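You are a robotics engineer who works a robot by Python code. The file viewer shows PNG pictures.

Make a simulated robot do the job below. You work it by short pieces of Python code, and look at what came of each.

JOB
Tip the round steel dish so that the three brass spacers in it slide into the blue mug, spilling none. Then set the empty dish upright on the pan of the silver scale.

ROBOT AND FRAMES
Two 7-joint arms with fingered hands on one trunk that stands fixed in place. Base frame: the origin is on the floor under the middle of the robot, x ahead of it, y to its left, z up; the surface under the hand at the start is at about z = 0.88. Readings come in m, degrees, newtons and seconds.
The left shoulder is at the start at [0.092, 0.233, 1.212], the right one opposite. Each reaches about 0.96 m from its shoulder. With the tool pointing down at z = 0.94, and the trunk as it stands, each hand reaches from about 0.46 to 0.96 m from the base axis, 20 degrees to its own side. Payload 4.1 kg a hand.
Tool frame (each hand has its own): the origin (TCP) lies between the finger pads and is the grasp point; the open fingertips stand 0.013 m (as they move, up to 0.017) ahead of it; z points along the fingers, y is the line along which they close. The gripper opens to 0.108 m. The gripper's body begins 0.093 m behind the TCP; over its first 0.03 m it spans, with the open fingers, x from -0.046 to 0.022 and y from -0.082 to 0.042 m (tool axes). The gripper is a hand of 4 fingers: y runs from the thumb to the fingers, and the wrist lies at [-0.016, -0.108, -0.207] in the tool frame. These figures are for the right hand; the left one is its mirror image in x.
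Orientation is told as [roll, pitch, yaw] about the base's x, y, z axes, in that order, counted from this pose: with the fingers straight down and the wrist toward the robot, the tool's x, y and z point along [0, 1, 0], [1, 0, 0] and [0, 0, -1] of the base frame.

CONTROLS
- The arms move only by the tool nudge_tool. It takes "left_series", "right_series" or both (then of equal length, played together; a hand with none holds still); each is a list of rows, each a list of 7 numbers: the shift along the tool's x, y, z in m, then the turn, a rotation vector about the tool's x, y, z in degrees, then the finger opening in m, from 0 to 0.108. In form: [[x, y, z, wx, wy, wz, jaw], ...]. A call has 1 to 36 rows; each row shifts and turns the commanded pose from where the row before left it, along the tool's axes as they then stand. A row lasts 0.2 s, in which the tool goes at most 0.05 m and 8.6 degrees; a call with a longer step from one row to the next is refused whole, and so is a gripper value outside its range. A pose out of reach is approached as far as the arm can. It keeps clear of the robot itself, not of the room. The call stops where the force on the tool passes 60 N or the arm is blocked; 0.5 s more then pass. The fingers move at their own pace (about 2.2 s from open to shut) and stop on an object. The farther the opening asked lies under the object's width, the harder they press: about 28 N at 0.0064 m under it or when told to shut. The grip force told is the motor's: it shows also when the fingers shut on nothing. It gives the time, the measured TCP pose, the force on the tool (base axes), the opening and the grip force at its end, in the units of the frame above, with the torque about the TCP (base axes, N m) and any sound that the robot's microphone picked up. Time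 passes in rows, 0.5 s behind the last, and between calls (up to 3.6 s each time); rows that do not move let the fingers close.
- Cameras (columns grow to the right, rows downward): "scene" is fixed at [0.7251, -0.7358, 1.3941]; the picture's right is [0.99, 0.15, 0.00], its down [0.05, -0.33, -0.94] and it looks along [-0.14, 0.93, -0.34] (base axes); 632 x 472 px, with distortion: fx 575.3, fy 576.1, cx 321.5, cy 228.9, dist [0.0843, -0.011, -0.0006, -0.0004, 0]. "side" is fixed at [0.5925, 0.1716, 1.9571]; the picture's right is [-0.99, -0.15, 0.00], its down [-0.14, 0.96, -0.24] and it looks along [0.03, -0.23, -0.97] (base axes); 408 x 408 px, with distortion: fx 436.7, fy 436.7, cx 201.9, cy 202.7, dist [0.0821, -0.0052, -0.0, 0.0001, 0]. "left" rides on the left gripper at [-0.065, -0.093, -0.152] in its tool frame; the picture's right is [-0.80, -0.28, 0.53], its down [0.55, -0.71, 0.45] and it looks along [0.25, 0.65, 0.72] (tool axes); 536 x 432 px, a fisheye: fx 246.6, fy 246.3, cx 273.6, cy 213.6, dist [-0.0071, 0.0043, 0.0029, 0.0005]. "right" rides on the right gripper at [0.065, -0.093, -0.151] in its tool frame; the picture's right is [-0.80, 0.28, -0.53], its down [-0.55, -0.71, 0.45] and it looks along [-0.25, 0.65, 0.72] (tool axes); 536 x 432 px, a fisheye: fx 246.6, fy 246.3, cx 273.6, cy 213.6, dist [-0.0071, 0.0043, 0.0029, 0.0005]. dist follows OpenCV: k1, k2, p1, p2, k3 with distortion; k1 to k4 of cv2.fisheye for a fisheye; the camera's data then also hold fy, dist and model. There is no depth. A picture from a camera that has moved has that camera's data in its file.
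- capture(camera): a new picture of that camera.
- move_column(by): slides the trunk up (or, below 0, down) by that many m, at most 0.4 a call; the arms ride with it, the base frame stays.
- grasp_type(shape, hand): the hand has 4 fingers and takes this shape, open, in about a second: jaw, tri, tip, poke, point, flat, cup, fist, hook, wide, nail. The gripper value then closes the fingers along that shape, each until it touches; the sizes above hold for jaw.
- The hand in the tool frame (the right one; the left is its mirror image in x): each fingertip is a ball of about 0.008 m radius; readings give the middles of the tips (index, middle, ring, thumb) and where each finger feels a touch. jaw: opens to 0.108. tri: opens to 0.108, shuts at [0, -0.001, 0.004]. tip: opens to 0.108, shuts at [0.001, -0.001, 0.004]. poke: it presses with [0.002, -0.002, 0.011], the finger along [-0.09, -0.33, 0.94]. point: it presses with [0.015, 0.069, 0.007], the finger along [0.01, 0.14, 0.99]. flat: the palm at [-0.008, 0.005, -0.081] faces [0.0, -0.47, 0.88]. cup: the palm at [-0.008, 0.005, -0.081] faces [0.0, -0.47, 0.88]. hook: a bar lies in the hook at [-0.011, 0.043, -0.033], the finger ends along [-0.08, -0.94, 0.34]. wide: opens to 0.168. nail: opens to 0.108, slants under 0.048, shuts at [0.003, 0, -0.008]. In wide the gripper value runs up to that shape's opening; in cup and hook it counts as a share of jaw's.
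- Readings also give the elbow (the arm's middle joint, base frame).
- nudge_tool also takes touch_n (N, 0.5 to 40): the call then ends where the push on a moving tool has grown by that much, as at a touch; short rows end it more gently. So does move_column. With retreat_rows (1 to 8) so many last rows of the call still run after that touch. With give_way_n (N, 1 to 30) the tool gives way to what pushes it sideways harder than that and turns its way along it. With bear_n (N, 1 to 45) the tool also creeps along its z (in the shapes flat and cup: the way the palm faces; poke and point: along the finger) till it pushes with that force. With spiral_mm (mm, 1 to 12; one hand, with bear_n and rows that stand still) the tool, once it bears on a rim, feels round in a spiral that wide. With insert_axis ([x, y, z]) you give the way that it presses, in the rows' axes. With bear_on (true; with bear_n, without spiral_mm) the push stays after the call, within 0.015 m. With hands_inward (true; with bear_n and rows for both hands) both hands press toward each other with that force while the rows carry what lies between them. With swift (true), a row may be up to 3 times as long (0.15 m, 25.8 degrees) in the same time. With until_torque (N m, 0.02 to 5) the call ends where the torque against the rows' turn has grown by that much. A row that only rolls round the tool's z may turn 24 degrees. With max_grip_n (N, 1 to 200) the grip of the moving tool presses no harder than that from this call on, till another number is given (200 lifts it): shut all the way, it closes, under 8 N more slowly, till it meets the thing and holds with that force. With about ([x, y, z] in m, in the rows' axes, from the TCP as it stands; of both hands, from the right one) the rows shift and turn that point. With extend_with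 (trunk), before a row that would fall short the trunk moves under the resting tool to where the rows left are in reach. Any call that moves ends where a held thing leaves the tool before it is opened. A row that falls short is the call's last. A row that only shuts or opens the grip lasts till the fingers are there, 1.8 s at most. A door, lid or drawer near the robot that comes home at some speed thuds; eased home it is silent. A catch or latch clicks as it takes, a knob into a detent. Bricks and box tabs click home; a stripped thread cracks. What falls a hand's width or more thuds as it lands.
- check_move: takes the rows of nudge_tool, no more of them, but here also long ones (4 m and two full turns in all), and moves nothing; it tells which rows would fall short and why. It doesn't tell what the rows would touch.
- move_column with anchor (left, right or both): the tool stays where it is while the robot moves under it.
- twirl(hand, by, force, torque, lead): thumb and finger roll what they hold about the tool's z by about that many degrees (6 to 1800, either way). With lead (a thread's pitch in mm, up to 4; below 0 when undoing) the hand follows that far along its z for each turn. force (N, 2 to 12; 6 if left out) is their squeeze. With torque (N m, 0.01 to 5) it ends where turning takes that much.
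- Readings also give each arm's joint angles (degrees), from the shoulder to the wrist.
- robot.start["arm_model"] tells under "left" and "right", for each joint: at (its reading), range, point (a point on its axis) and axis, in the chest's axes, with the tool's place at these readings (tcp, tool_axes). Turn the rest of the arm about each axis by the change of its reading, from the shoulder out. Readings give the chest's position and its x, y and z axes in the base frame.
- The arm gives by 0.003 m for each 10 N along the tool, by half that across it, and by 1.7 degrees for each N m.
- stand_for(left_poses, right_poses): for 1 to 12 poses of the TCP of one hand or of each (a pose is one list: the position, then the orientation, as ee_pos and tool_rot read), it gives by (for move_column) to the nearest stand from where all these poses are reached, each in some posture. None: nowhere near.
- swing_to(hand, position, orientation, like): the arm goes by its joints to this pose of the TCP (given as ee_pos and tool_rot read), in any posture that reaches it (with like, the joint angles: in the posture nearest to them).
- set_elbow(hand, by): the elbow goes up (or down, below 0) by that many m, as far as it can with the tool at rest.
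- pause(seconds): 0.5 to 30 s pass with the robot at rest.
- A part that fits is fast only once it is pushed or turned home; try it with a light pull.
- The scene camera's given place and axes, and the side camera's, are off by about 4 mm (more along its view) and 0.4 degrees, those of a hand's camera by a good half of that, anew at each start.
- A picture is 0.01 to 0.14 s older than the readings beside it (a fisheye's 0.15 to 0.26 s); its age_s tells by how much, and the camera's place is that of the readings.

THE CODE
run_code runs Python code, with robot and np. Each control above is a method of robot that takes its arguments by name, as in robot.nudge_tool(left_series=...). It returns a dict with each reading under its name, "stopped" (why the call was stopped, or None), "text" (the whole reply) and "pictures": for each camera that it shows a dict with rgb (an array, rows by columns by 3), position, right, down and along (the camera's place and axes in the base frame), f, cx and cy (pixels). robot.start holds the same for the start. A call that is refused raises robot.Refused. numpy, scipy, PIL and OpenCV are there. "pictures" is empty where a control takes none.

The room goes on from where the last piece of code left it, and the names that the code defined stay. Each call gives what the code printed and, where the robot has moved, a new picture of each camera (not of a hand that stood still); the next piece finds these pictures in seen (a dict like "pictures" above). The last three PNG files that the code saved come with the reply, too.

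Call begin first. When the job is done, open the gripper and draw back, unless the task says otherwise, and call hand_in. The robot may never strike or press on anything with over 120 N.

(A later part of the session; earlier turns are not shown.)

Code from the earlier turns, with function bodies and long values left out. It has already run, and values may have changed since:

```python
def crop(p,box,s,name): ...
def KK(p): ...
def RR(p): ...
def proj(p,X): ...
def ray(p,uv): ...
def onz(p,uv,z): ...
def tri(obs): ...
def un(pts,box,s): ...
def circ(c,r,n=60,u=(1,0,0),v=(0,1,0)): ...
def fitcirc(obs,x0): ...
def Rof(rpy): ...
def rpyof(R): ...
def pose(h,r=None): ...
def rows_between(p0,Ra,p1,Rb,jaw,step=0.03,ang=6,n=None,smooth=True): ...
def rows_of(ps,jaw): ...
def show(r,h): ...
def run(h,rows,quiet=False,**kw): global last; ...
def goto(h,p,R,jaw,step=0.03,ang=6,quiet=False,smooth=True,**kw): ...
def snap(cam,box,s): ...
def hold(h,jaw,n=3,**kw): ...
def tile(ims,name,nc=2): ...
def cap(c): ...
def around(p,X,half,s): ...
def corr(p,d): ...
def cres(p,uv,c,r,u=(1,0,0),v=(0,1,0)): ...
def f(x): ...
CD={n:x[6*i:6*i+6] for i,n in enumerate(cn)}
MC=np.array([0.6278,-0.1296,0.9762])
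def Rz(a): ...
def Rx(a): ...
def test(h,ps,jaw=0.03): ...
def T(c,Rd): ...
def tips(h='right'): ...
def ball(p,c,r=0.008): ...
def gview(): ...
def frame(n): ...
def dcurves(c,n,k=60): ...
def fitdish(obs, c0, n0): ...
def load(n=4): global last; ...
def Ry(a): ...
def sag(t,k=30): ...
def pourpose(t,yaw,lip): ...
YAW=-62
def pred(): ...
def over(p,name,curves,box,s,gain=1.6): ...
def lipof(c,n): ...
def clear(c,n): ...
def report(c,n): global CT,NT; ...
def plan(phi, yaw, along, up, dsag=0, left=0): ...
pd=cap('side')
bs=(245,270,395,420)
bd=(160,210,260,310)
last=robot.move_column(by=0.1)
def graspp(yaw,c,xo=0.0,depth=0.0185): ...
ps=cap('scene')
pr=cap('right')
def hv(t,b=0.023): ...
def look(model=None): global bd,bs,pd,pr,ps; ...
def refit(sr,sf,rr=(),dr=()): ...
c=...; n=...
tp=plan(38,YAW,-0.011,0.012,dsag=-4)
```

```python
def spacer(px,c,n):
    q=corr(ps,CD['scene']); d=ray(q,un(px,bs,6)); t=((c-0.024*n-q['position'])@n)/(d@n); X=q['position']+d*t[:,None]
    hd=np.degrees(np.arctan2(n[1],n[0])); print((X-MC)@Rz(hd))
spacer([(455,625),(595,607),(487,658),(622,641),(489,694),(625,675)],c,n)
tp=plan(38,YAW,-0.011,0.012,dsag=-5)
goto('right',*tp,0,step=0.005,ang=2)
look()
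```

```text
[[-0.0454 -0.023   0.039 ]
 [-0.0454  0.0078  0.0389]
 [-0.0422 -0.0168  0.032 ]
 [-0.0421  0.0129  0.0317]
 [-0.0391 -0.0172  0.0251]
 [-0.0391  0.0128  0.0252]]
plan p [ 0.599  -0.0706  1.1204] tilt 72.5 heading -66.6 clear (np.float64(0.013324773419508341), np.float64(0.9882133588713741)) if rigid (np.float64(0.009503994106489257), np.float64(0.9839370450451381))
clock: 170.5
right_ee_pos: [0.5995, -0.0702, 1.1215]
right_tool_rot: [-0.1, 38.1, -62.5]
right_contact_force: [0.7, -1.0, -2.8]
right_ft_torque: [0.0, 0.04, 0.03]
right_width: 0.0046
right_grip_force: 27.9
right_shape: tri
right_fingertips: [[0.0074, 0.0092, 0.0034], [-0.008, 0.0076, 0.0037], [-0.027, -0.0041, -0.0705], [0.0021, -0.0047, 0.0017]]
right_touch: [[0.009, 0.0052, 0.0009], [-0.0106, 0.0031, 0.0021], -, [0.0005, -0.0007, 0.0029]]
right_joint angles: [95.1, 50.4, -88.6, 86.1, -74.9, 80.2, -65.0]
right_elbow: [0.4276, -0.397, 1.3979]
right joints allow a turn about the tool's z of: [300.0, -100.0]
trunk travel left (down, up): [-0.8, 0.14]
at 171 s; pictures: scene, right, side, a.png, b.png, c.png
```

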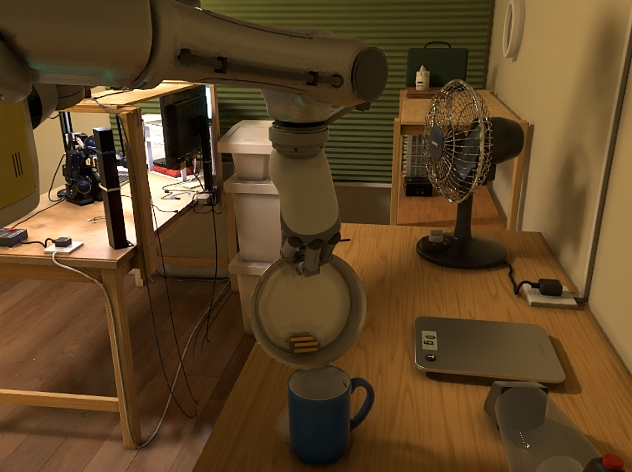

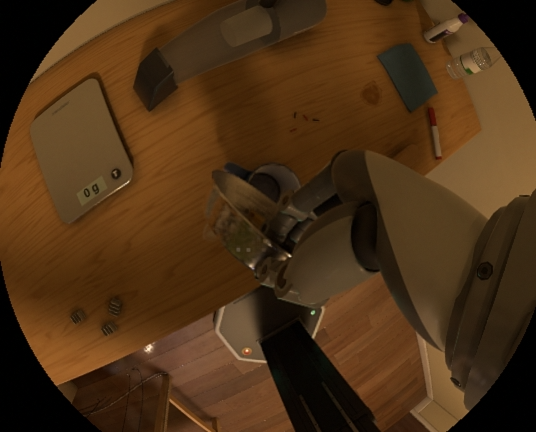

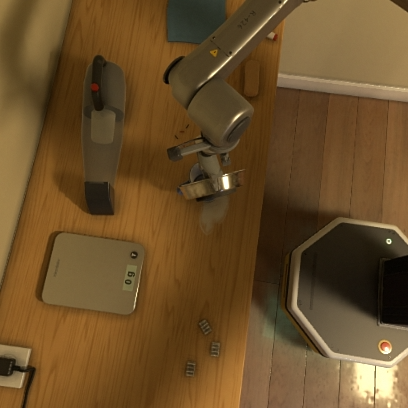

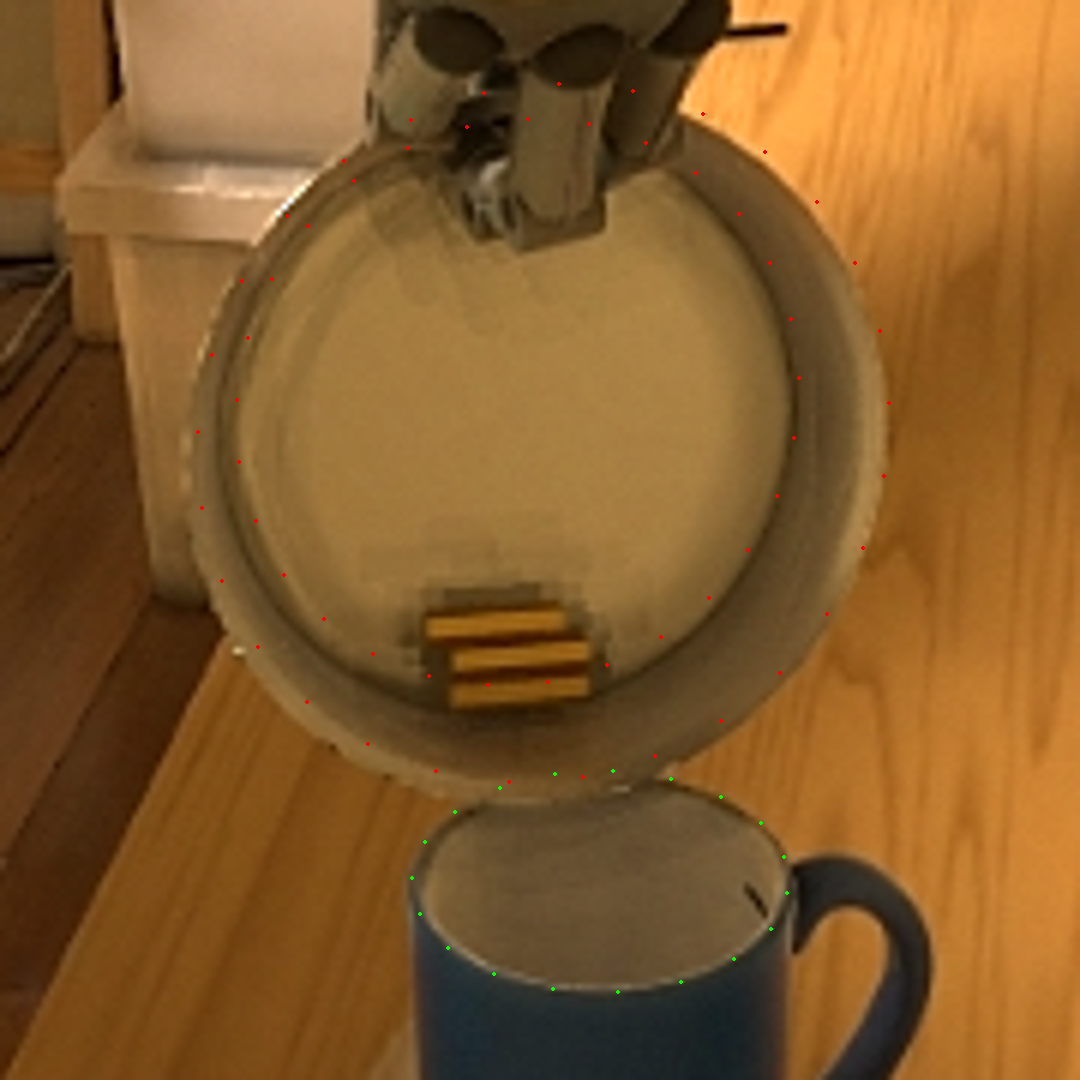

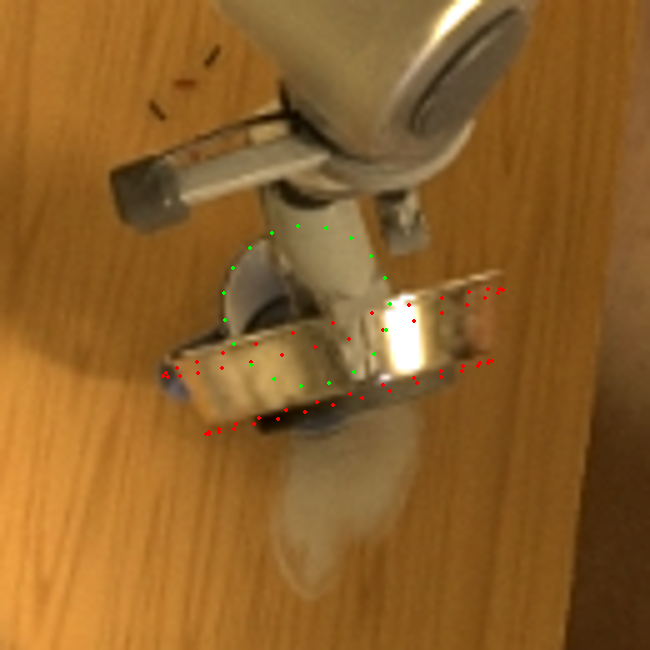

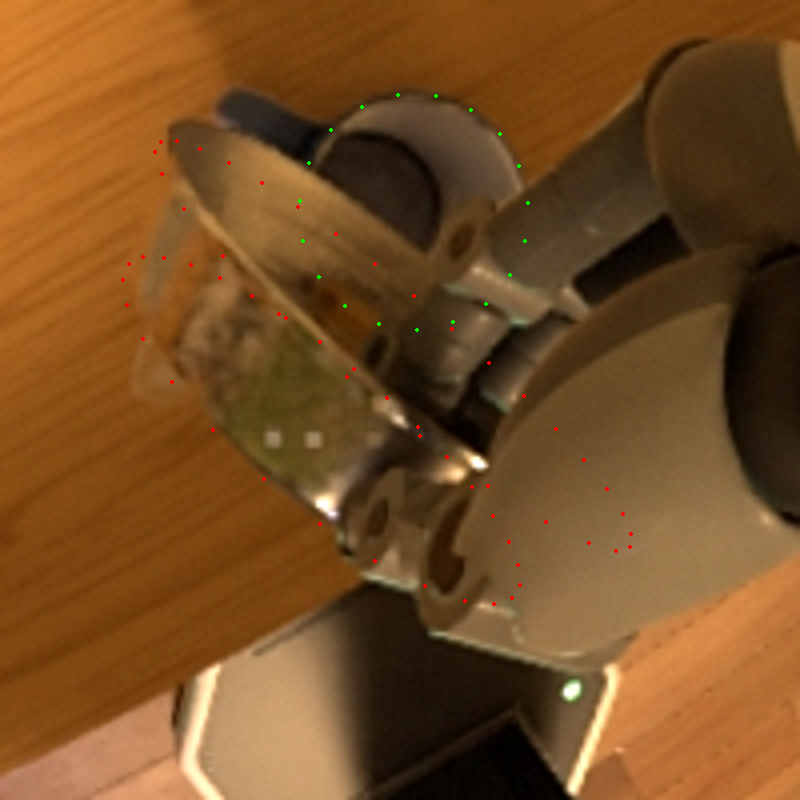

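```python
c,n=refit([(187,450),(888,430),(720,138),(800,210),(865,320),(350,152),(290,200),(200,570),(238,652),(330,745),(450,795),(620,791),(720,745),(830,620)],[(690,168),(760,255),(796,400),(750,570),(650,675),(400,695),(280,600),(220,430),(270,260)],[(200,122),(280,155),(350,200),(425,262),(185,190),(260,280),(350,375)],[(170,354),(250,337),(440,289),(502,271)])
spacer([(427,628),(565,615),(452,660),(588,651),(452,694),(588,686)],c,n)
```

```text
fit [ 0.6115 -0.1003  1.0584] [ 0.3711 -0.8816  0.2916] tilt 73.04688385979422 res [-0.2  0.5 -0.5 -1.  -0.4 -0.2  0.2  0.4  0.4  0.1 -0.2  0.2  0.4 -0.6  3.2  1.6  0.2 -0.   0.6 -0.1 -0.3  1.   1.7  0.9 -0.1 -0.1 -0.7  2.2 -0.1
  0.1  0.9  0.1  0.5  1.5]
tool [-0.0032  0.0643  0.0298] [-0.0793  0.5703 -0.8176] sag 14.9 depth 0.0126 radial 0.0698 heading -67.2
lip - mug (along, left, up) [-0.0117 -0.0036  0.0111] clear (np.float64(0.012286877971242918), np.float64(0.987311414122243))
[[-0.0445 -0.027   0.0364]
 [-0.0442  0.0032  0.0354]
 [-0.0423 -0.0221  0.0292]
 [-0.0417  0.0076  0.0273]
 [-0.0402 -0.0227  0.0223]
 [-0.0395  0.0071  0.0201]]
at 171 s; pictures: none, as the robot has not moved
```

```python
tp=plan(49,YAW,-0.012,0.009,dsag=-4.3,left=0.004)
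goto('right',*tp,0,step=0.004,ang=1.5)
look()
```

```text
plan p [ 0.6126 -0.0814  1.1247] tilt 79.6 heading -66.6 clear (np.float64(0.012575351123306074), np.float64(0.9852097649858709)) if rigid (np.float64(0.009418767976222231), np.float64(0.982737995813929))
clock: 173.2
right_ee_pos: [0.6137, -0.0813, 1.1228]
right_tool_rot: [0.0, 48.9, -61.7]
right_contact_force: [-0.8, 0.0, -3.6]
right_ft_torque: [0.01, 0.04, -0.02]
right_width: 0.0035
right_grip_force: 28.1
right_shape: tri
right_fingertips: [[0.0116, 0.0081, 0.0023], [-0.0073, 0.0075, 0.0036], [-0.027, -0.0041, -0.0705], [0.0022, -0.0059, 0.0014]]
right_touch: [[0.0115, 0.0039, 0.0023], [-0.0073, 0.0031, 0.0023], -, [0.0011, -0.0001, 0.0021]]
right_joint angles: [89.2, 52.7, -84.8, 80.8, -67.8, 78.9, -75.2]
right_elbow: [0.4237, -0.4202, 1.3702]
right joints allow a turn about the tool's z of: [80.0, -90.0]
trunk travel left (down, up): [-0.8, 0.14]
at 173 s; pictures: scene, right, side, a.png, b.png, c.png
```

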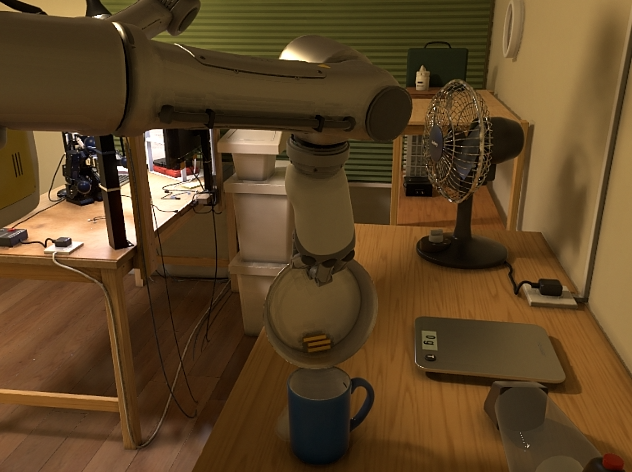

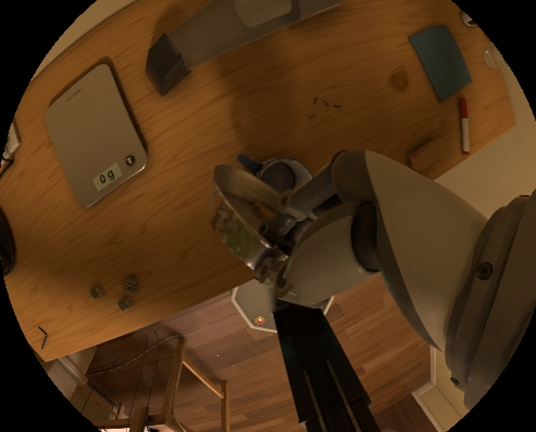

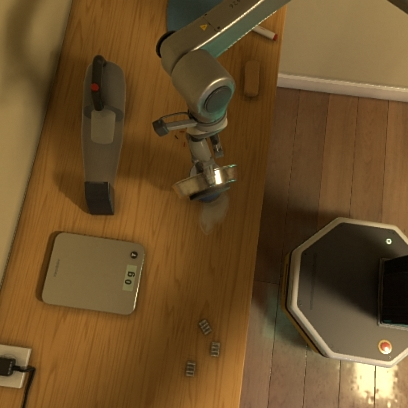

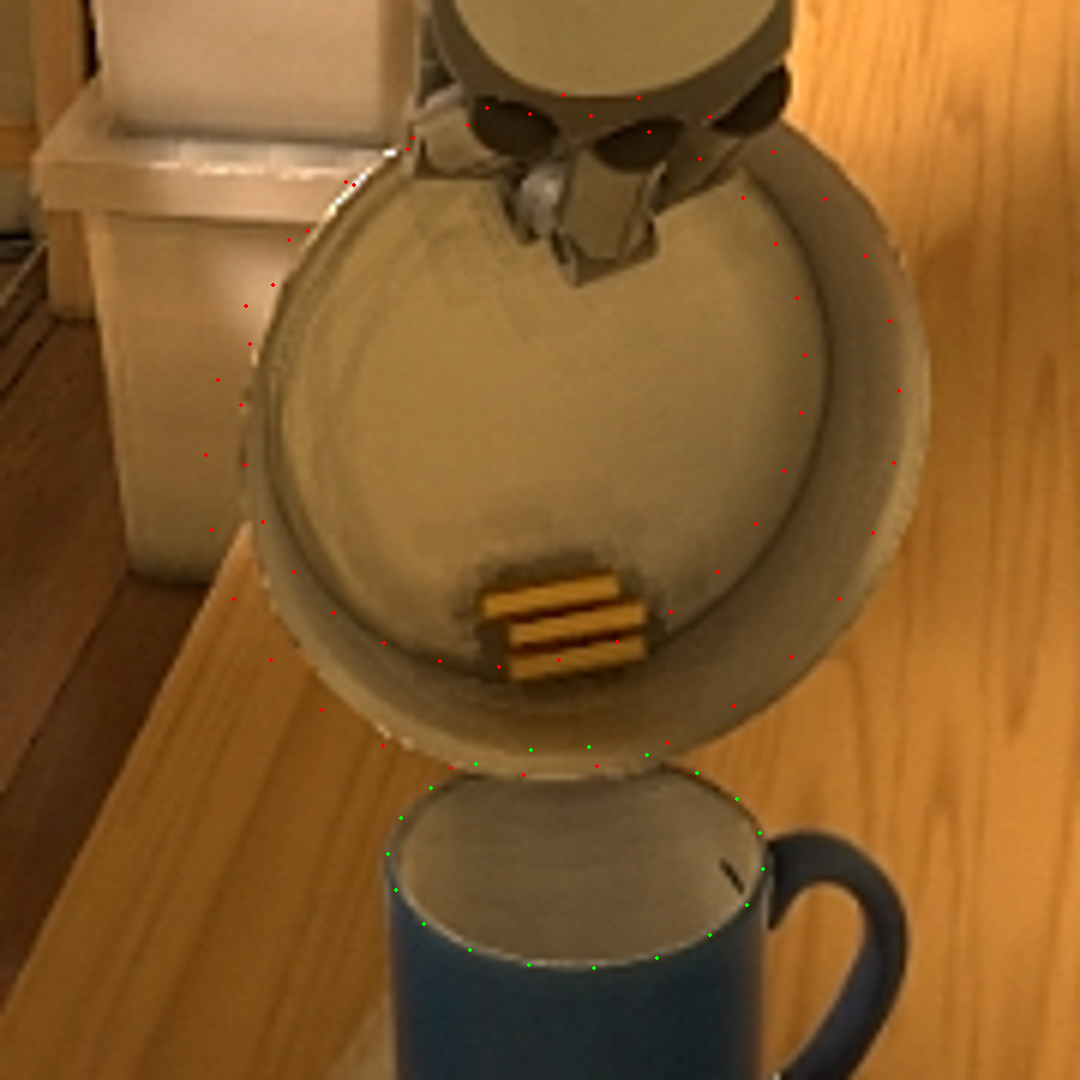

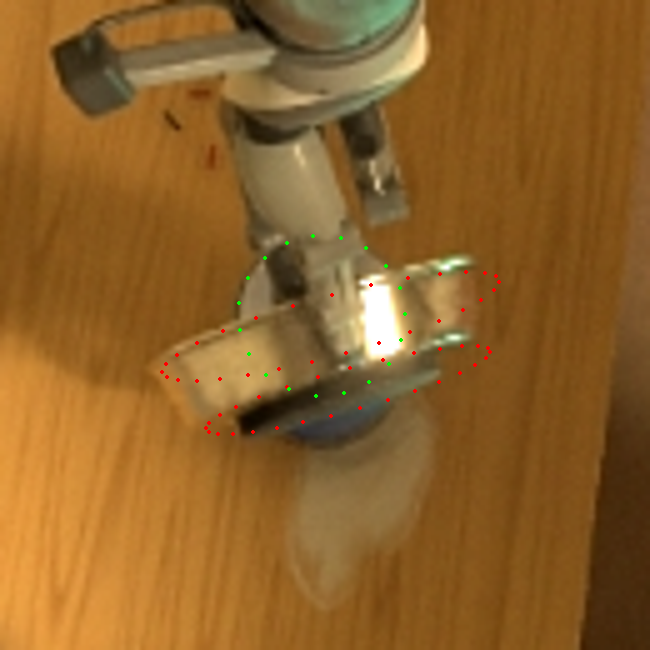

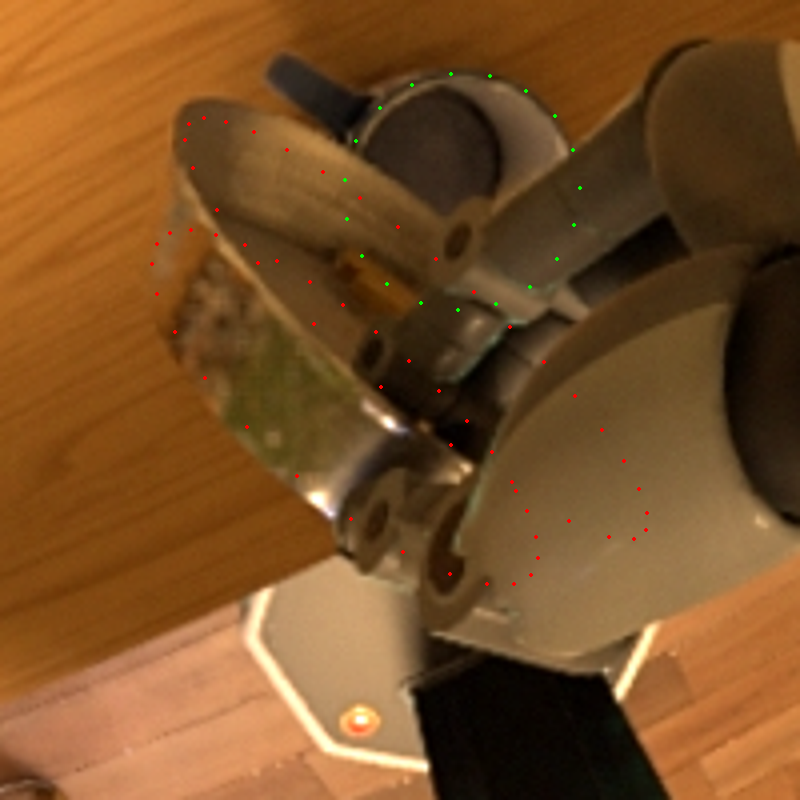

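```python
c,n=refit([(243,460),(931,400),(800,137),(870,205),(918,300),(385,155),(325,220),(260,575),(310,665),(395,740),(540,779),(690,755),(810,680),(895,560)],[(765,190),(815,275),(832,370),(790,520),(700,615),(450,668),(330,600),(270,440)],[(200,99),(280,122),(360,165),(430,220),(175,150),(205,205),(290,310),(370,395)],[(152,368),(200,335),(290,300),(420,266),(465,258)])
spacer([(483,607),(617,585),(510,637),(643,613),(512,668),(645,648)],c,n)
```

```text
fit [ 0.6275 -0.1025  1.0581] [ 0.4275 -0.8891  0.1638] tilt 80.57104472442145 res [-0.6  0.3  0.1  0.2  0.4  1.2  0.4 -0.1 -0.1  0.3  0.1  0.6  1.   0.6  0.1 -0.   0.2  0.2 -0.4  0.5  1.4  0.  -1.4 -0.9 -0.1 -0.8 -0.4 -0.4  0.3
  2.6  0.7 -0.2 -0.7 -0.5 -0.9]
tool [0.0022 0.0653 0.0235] [-0.0451  0.5244 -0.8503] sag 11.7 depth 0.0141 radial 0.0680 heading -64.3
lip - mug (along, left, up) [-0.0124  0.0115  0.0086] clear (np.float64(0.01171881346698157), np.float64(0.9848460185280189))
[[-0.0412 -0.0084  0.0354]
 [-0.0412  0.0216  0.0356]
 [-0.0399 -0.0028  0.0279]
 [-0.04    0.0272  0.0285]
 [-0.0388 -0.0027  0.021 ]
 [-0.0387  0.0273  0.0206]]
at 173 s; pictures: none, as the robot has not moved
```

```python
tp=plan(49,YAW,-0.012,0.008,dsag=0,left=0.002)
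goto('right',*tp,0,step=0.003,ang=1.5,quiet=True)
tp=plan(57,YAW,-0.012,0.007,dsag=-2.7,left=0.002)
goto('right',*tp,0,step=0.003,ang=1.0)
look()
```

```text
plan p [ 0.6056 -0.0859  1.1222] tilt 80.7 heading -64.6 clear (np.float64(0.012092712216570038), np.float64(0.9842107544060054)) if rigid (np.float64(0.012092712216570038), np.float64(0.9842107544060054))
plan p [ 0.6114 -0.0974  1.1241] tilt 86.0 heading -64.6 clear (np.float64(0.013073248582110026), np.float64(0.9832011743872241)) if rigid (np.float64(0.011108371369071928), np.float64(0.9822397818063794))
clock: 177.8
right_ee_pos: [0.6105, -0.0979, 1.1224]
right_tool_rot: [0.0, 57.3, -62.2]
right_contact_force: [1.1, -0.2, -2.7]
right_ft_torque: [-0.01, -0.01, 0.01]
right_width: 0.0034
right_grip_force: 27.8
right_shape: tri
right_fingertips: [[0.0086, 0.0082, 0.0036], [-0.0088, 0.0069, 0.0039], [-0.027, -0.0041, -0.0705], [0.0017, -0.0051, 0.0013]]
right_touch: [[0.01, 0.0039, 0.0029], [-0.0097, 0.0028, 0.0028], -, [0.0009, -0.0004, 0.002]]
right_joint angles: [84.1, 55.4, -81.8, 79.3, -62.2, 78.4, -81.1]
right_elbow: [0.4126, -0.4449, 1.3465]
right joints allow a turn about the tool's z of: [70.0, -90.0]
trunk travel left (down, up): [-0.8, 0.14]
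heard: thud
at 178 s; pictures: scene, right, side, a.png, b.png, c.png
```

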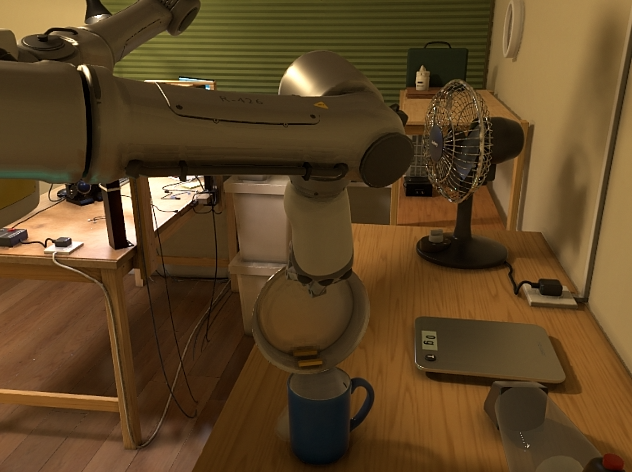

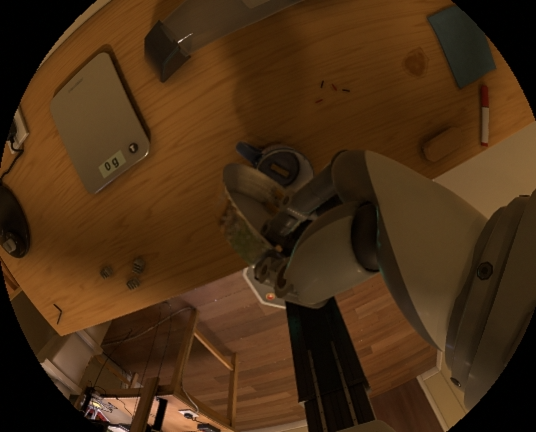

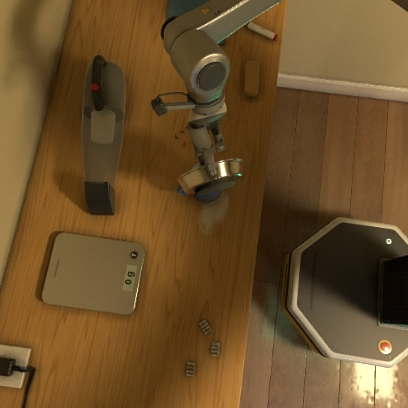

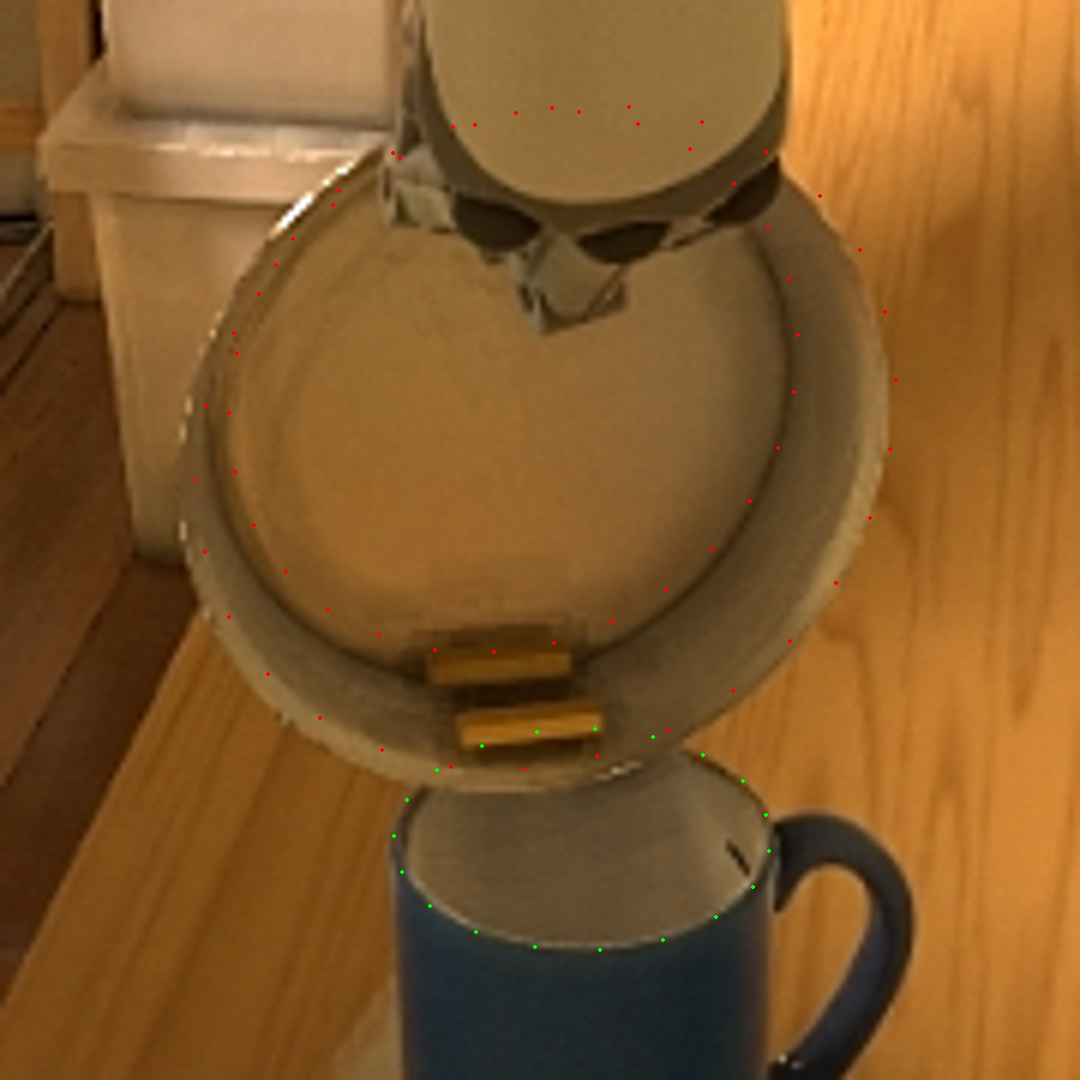

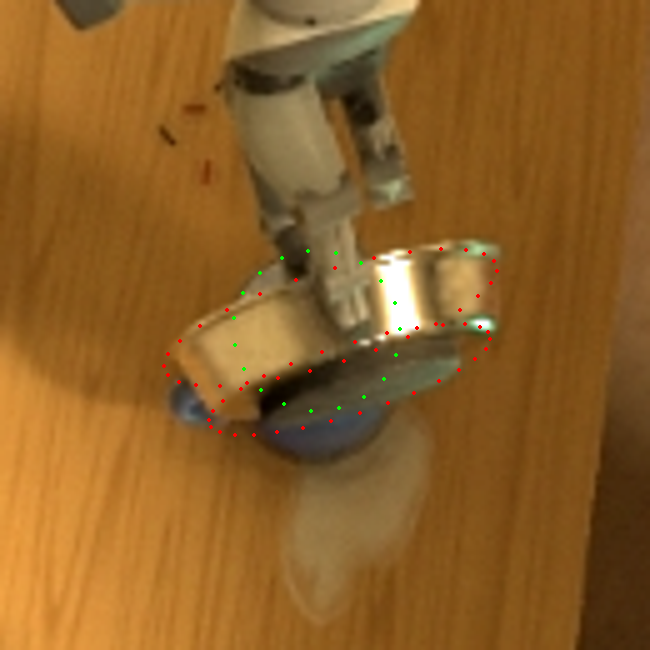

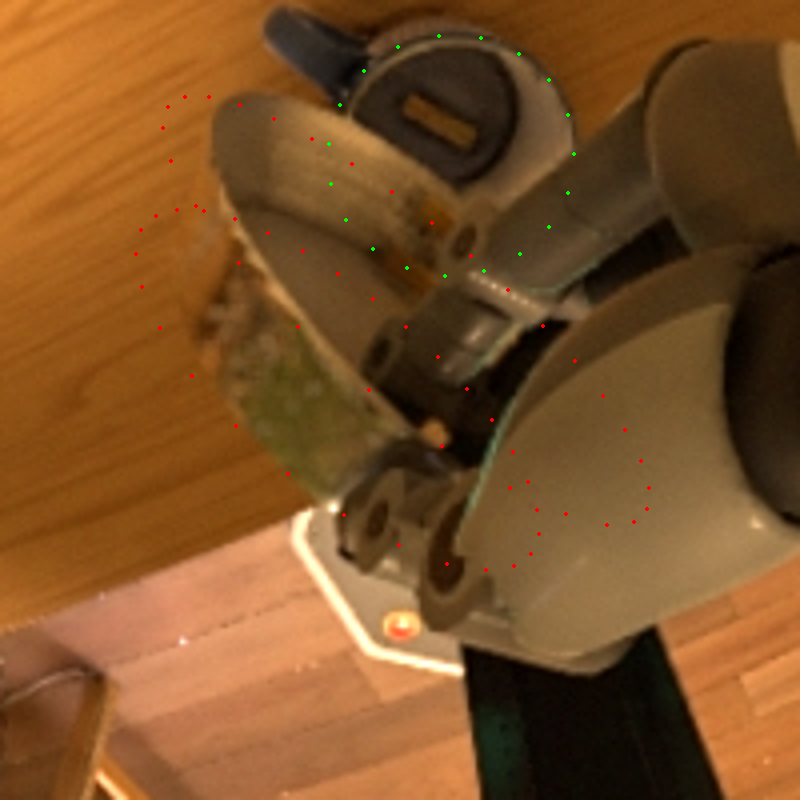

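```python
c,n=refit([(180,490),(888,410),(800,195),(865,290),(345,168),(280,228),(213,335),(203,610),(283,717),(390,772),(510,792),(620,772),(740,705),(840,585)],[(750,235),(790,350),(750,520),(660,620),(400,672),(290,610),(215,450)],[],[(172,352),(215,315),(290,275),(420,245),(480,242)])
look()
```

```text
fit [ 0.6181 -0.1183  1.0574] [ 0.4135 -0.9047  0.1026] tilt 84.11045804035331 res [-0.3  0.  -0.6 -0.1  0.4  0.1 -0.4  0.2 -0.  -0.8 -0.2  0.1  0.1 -0.1 -0.5  0.   0.2  0.2  0.  -0.1 -0.1  0.1  0.7 -1.  -0.3  0.1]
tool [-0.0028  0.0664  0.017 ] [-0.0561  0.4502 -0.8912] sag 6.8 depth 0.0149 radial 0.0669 heading -65.4
lip - mug (along, left, up) [-0.0067 -0.0041  0.0073] clear (np.float64(0.013299351750054337), np.float64(0.9834985541870068))
at 178 s; pictures: a.png, b.png, c.png
```

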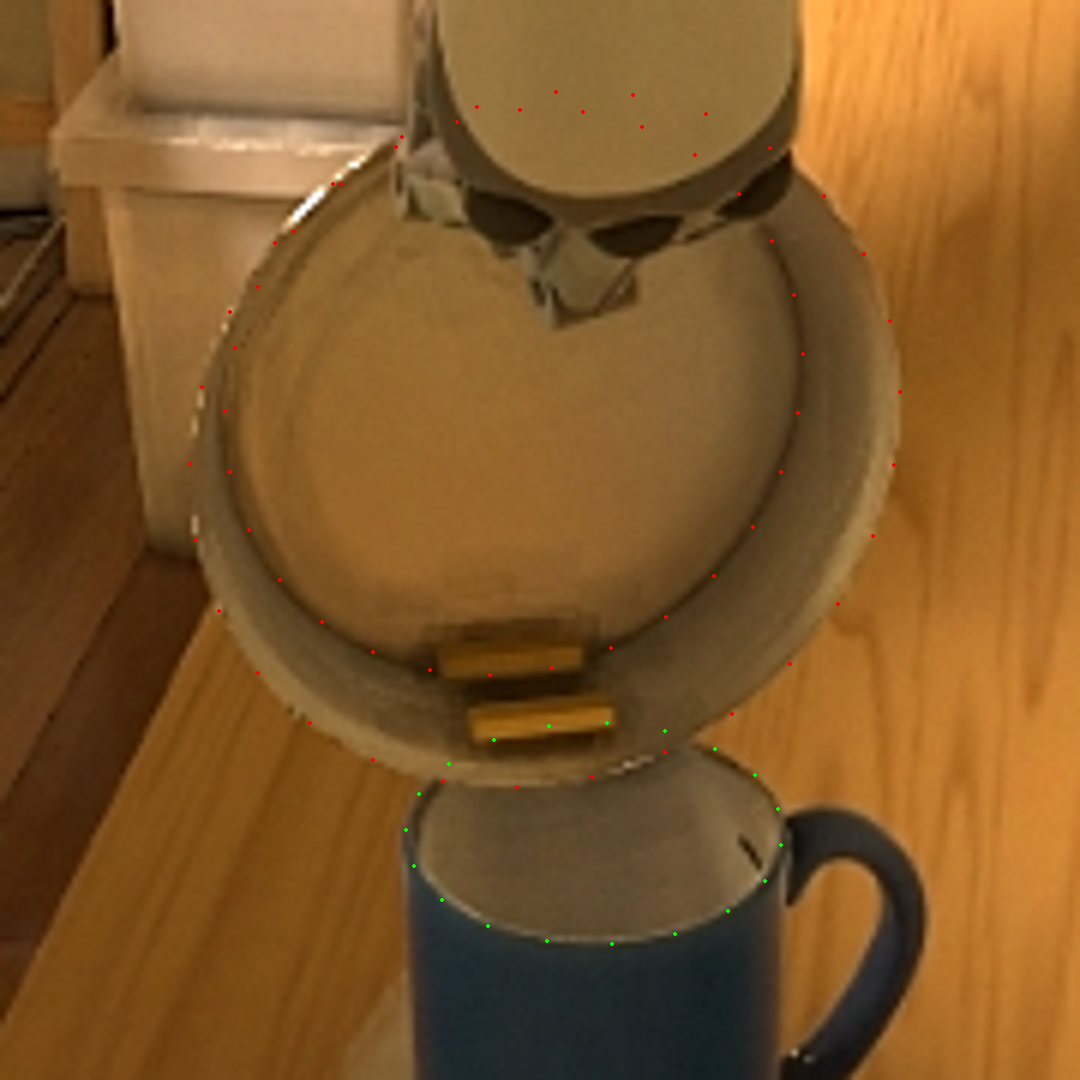

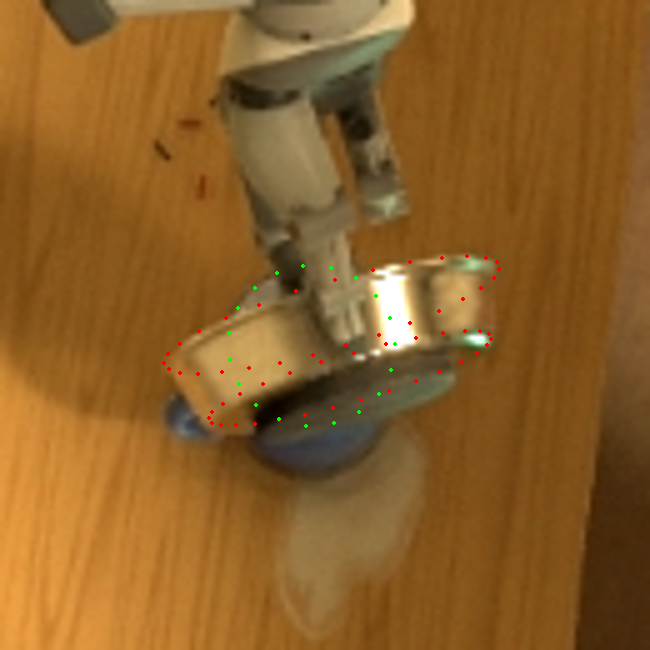

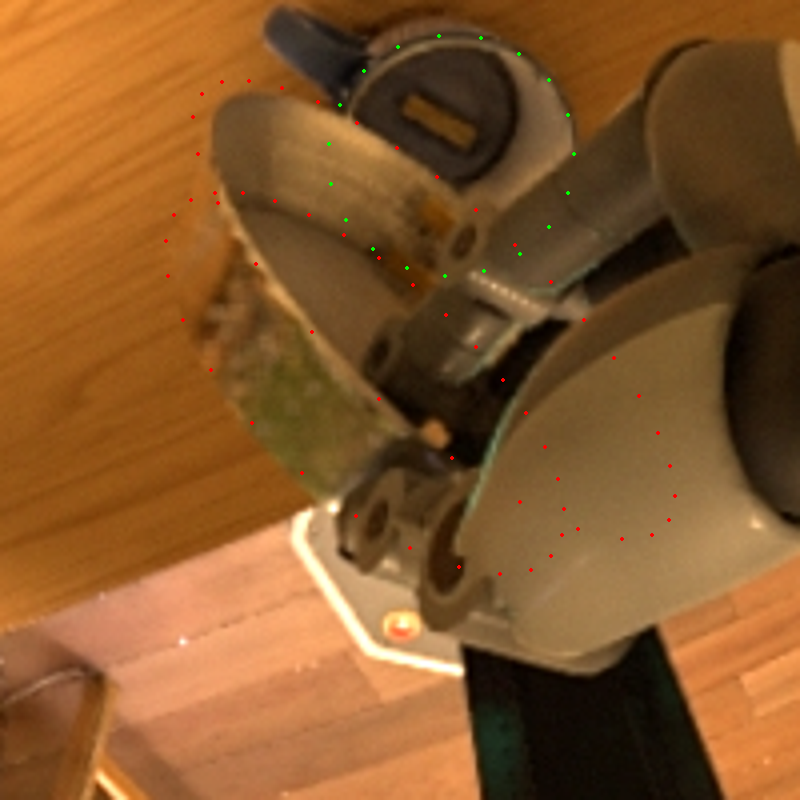

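```python
tp=plan(58,YAW,-0.009,0.007,dsag=0,left=0.001)
goto('right',*tp,0,step=0.003,ang=1.0,quiet=True); print([l for l in last['text'].split('\n') if 'heard' in l])
tp=plan(70,YAW,-0.009,0.006,dsag=-4,left=0.001)
goto('right',*tp,0,step=0.003,ang=1.0)
last=robot.pause(seconds=1); print([l for l in last['text'].split('\n') if 'heard' in l])
look()
over(pr,'right',[],(230,110,350,230),8,2.2).save('c.png')
```

```text
plan p [ 0.6148 -0.0953  1.1224] tilt 84.8 heading -65.2 clear (np.float64(0.013738580064566042), np.float64(0.9832001943772641)) if rigid (np.float64(0.013738580064566042), np.float64(0.9832001943772641))
[]
plan p [ 0.6235 -0.1129  1.1239] tilt 92.8 heading -65.2 clear (np.float64(0.01326009738250598), np.float64(0.98220126470424)) if rigid (np.float64(0.01134983730754042), np.float64(0.9820052426402054))
clock: 183.2
right_ee_pos: [0.6244, -0.1119, 1.1233]
right_tool_rot: [0.7, 69.8, -61.3]
right_contact_force: [-0.1, 0.2, -3.6]
right_ft_torque: [0.01, -0.01, 0.01]
right_width: 0.0037
right_grip_force: 28.0
right_shape: tri
right_fingertips: [[0.0089, 0.0092, 0.0027], [-0.0103, 0.006, 0.0033], [-0.027, -0.0041, -0.0705], [0.0028, -0.0063, 0.0009]]
right_touch: [[0.0101, 0.0035, 0.0034], [-0.0112, 0.0026, 0.0035], -, [0.0015, -0.0002, 0.0021]]
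right_joint angles: [77.8, 55.0, -78.8, 71.5, -52.5, 80.3, -92.1]
right_elbow: [0.4082, -0.4553, 1.3144]
right joints allow a turn about the tool's z of: [50.0, -80.0]
trunk travel left (down, up): [-0.8, 0.14]
heard: thud
[]
at 184 s; pictures: scene, right, side, a.png, b.png, c.png
```

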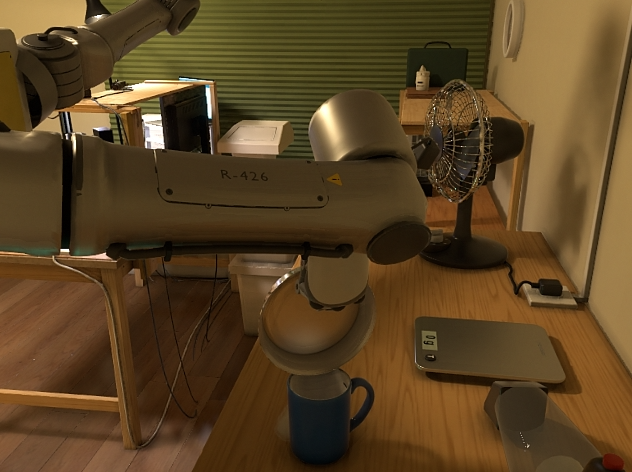

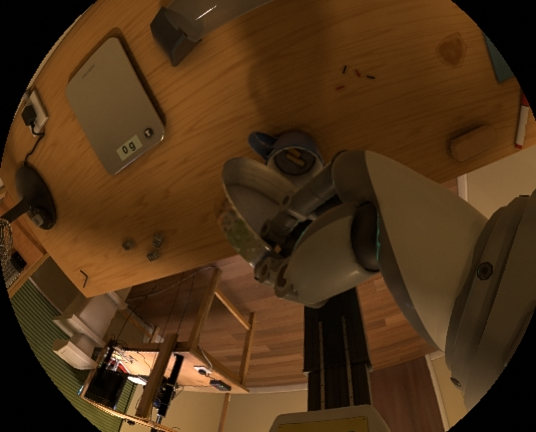

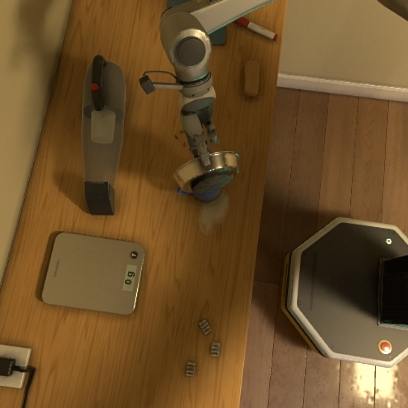

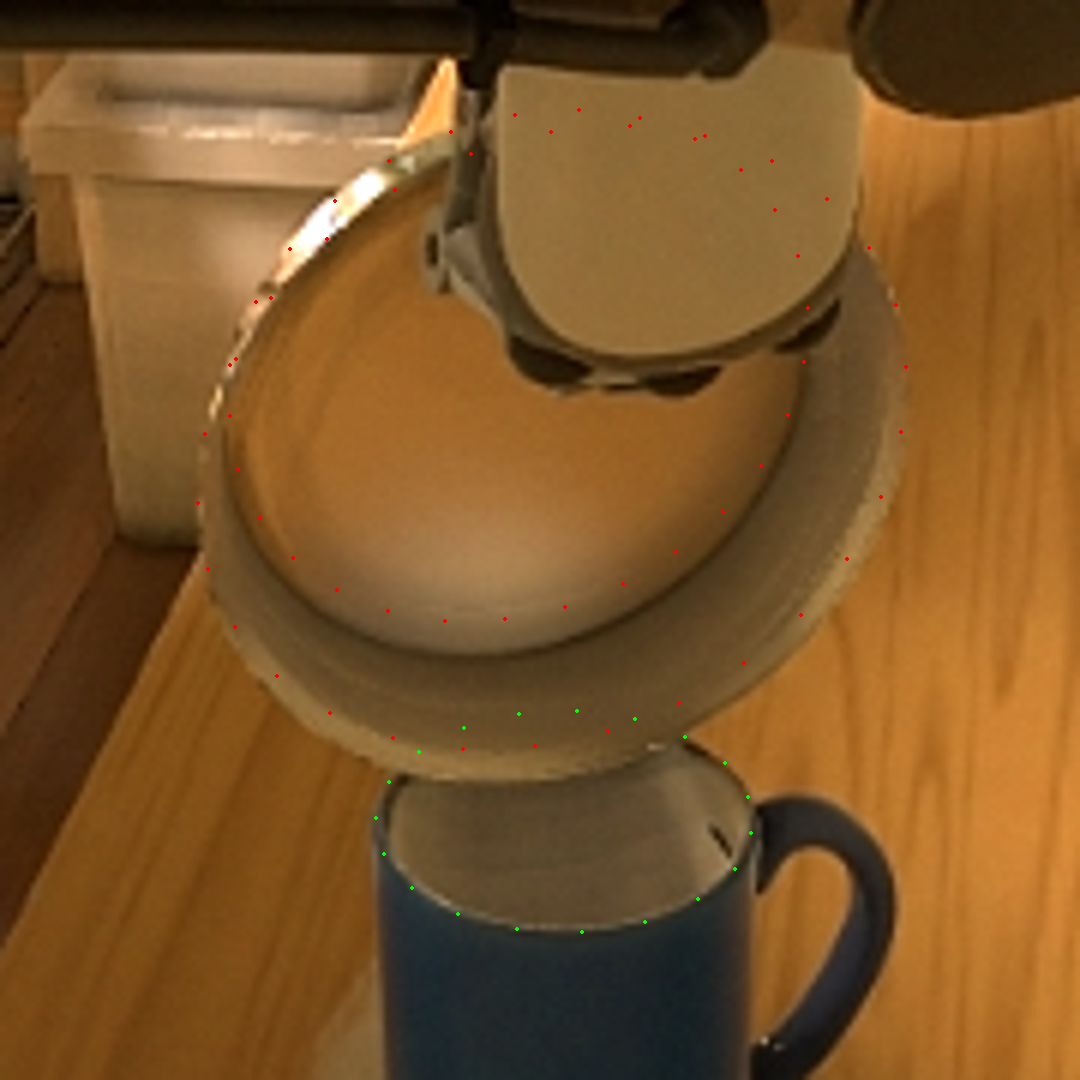

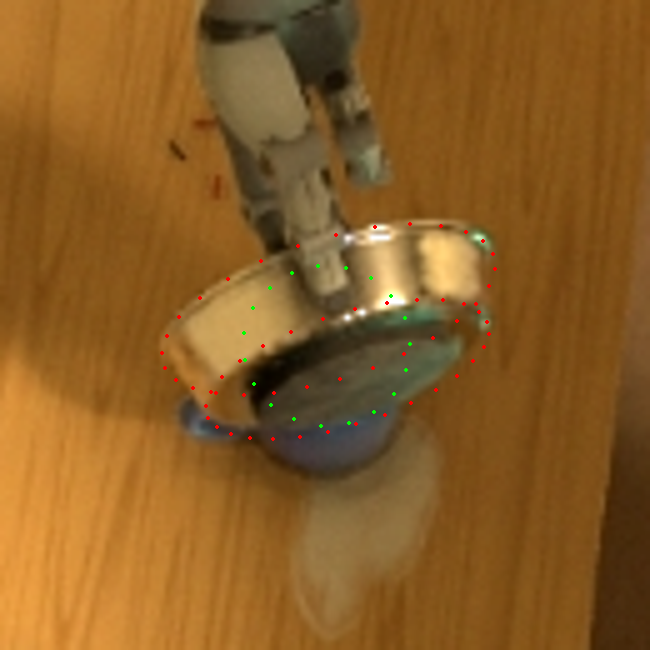

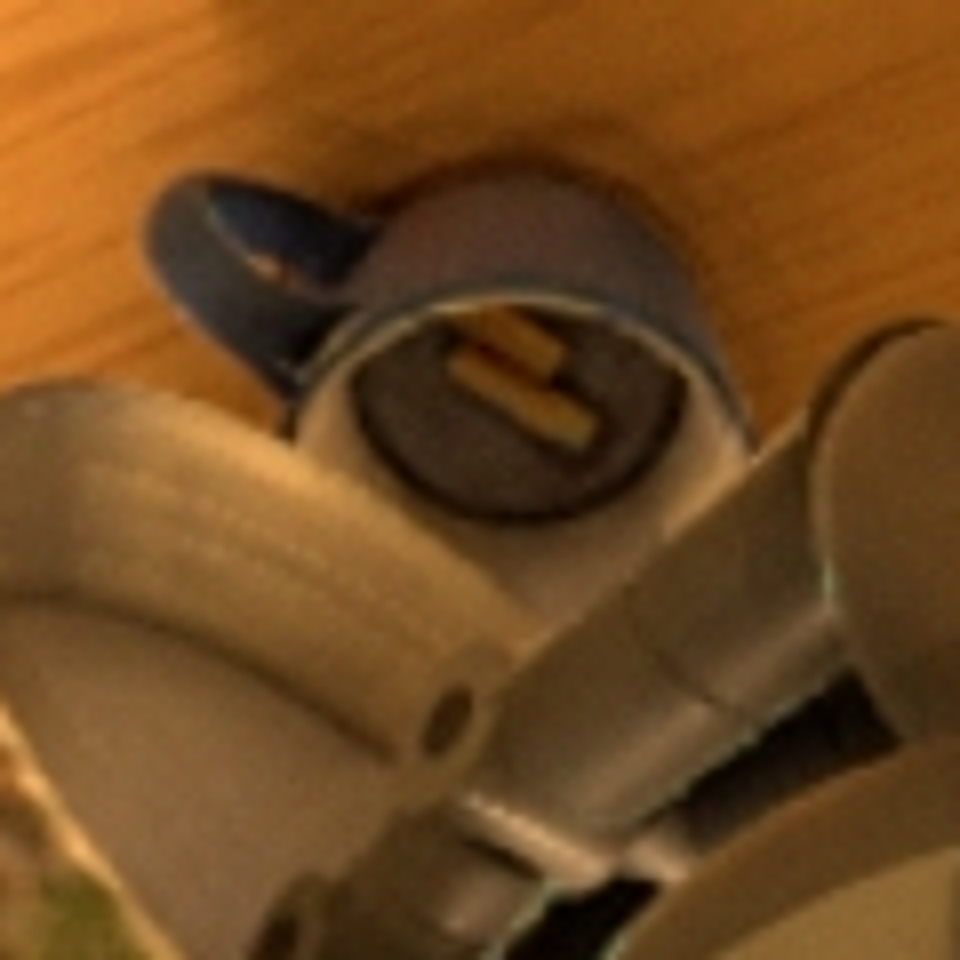

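```python
p,R=pose('right')
goto('right',p+[0,0,0.03],R,0,step=0.01,quiet=True)
goto('right',[0.607,-0.083,1.155],Rof([0,53,YAW]),0,step=0.01,ang=2.5)
pr=cap('right'); im,_=around(pr,MC-[0,0,0.05],45,1); u=np.round(proj(pr,MC-[0,0,0.05])[0]).astype(int)
over(pr,'right',[],(u[0]-45,u[1]-45,u[0]+45,u[1]+45),10,2.4).save('a.png')
```

```text
clock: 188.4
right_ee_pos: [0.6062, -0.0846, 1.1558]
right_tool_rot: [-0.1, 52.9, -61.9]
right_contact_force: [0.2, 0.3, -2.8]
right_ft_torque: [-0.02, -0.01, 0.01]
right_width: 0.0043
right_grip_force: 28.2
right_shape: tri
right_fingertips: [[0.0089, 0.0083, 0.0045], [-0.0107, 0.0064, 0.0027], [-0.027, -0.0041, -0.0705], [0.0013, -0.0053, 0.0012]]
right_touch: [[0.01, 0.0035, 0.0036], [-0.0119, 0.0024, 0.0032], -, [0.0013, -0.0004, 0.0018]]
right_joint angles: [89.0, 54.5, -82.3, 80.7, -64.0, 81.0, -76.8]
right_elbow: [0.4176, -0.4315, 1.373]
right joints allow a turn about the tool's z of: [80.0, -90.0]
trunk travel left (down, up): [-0.8, 0.14]
at 188 s; pictures: scene, right, side, a.png
```

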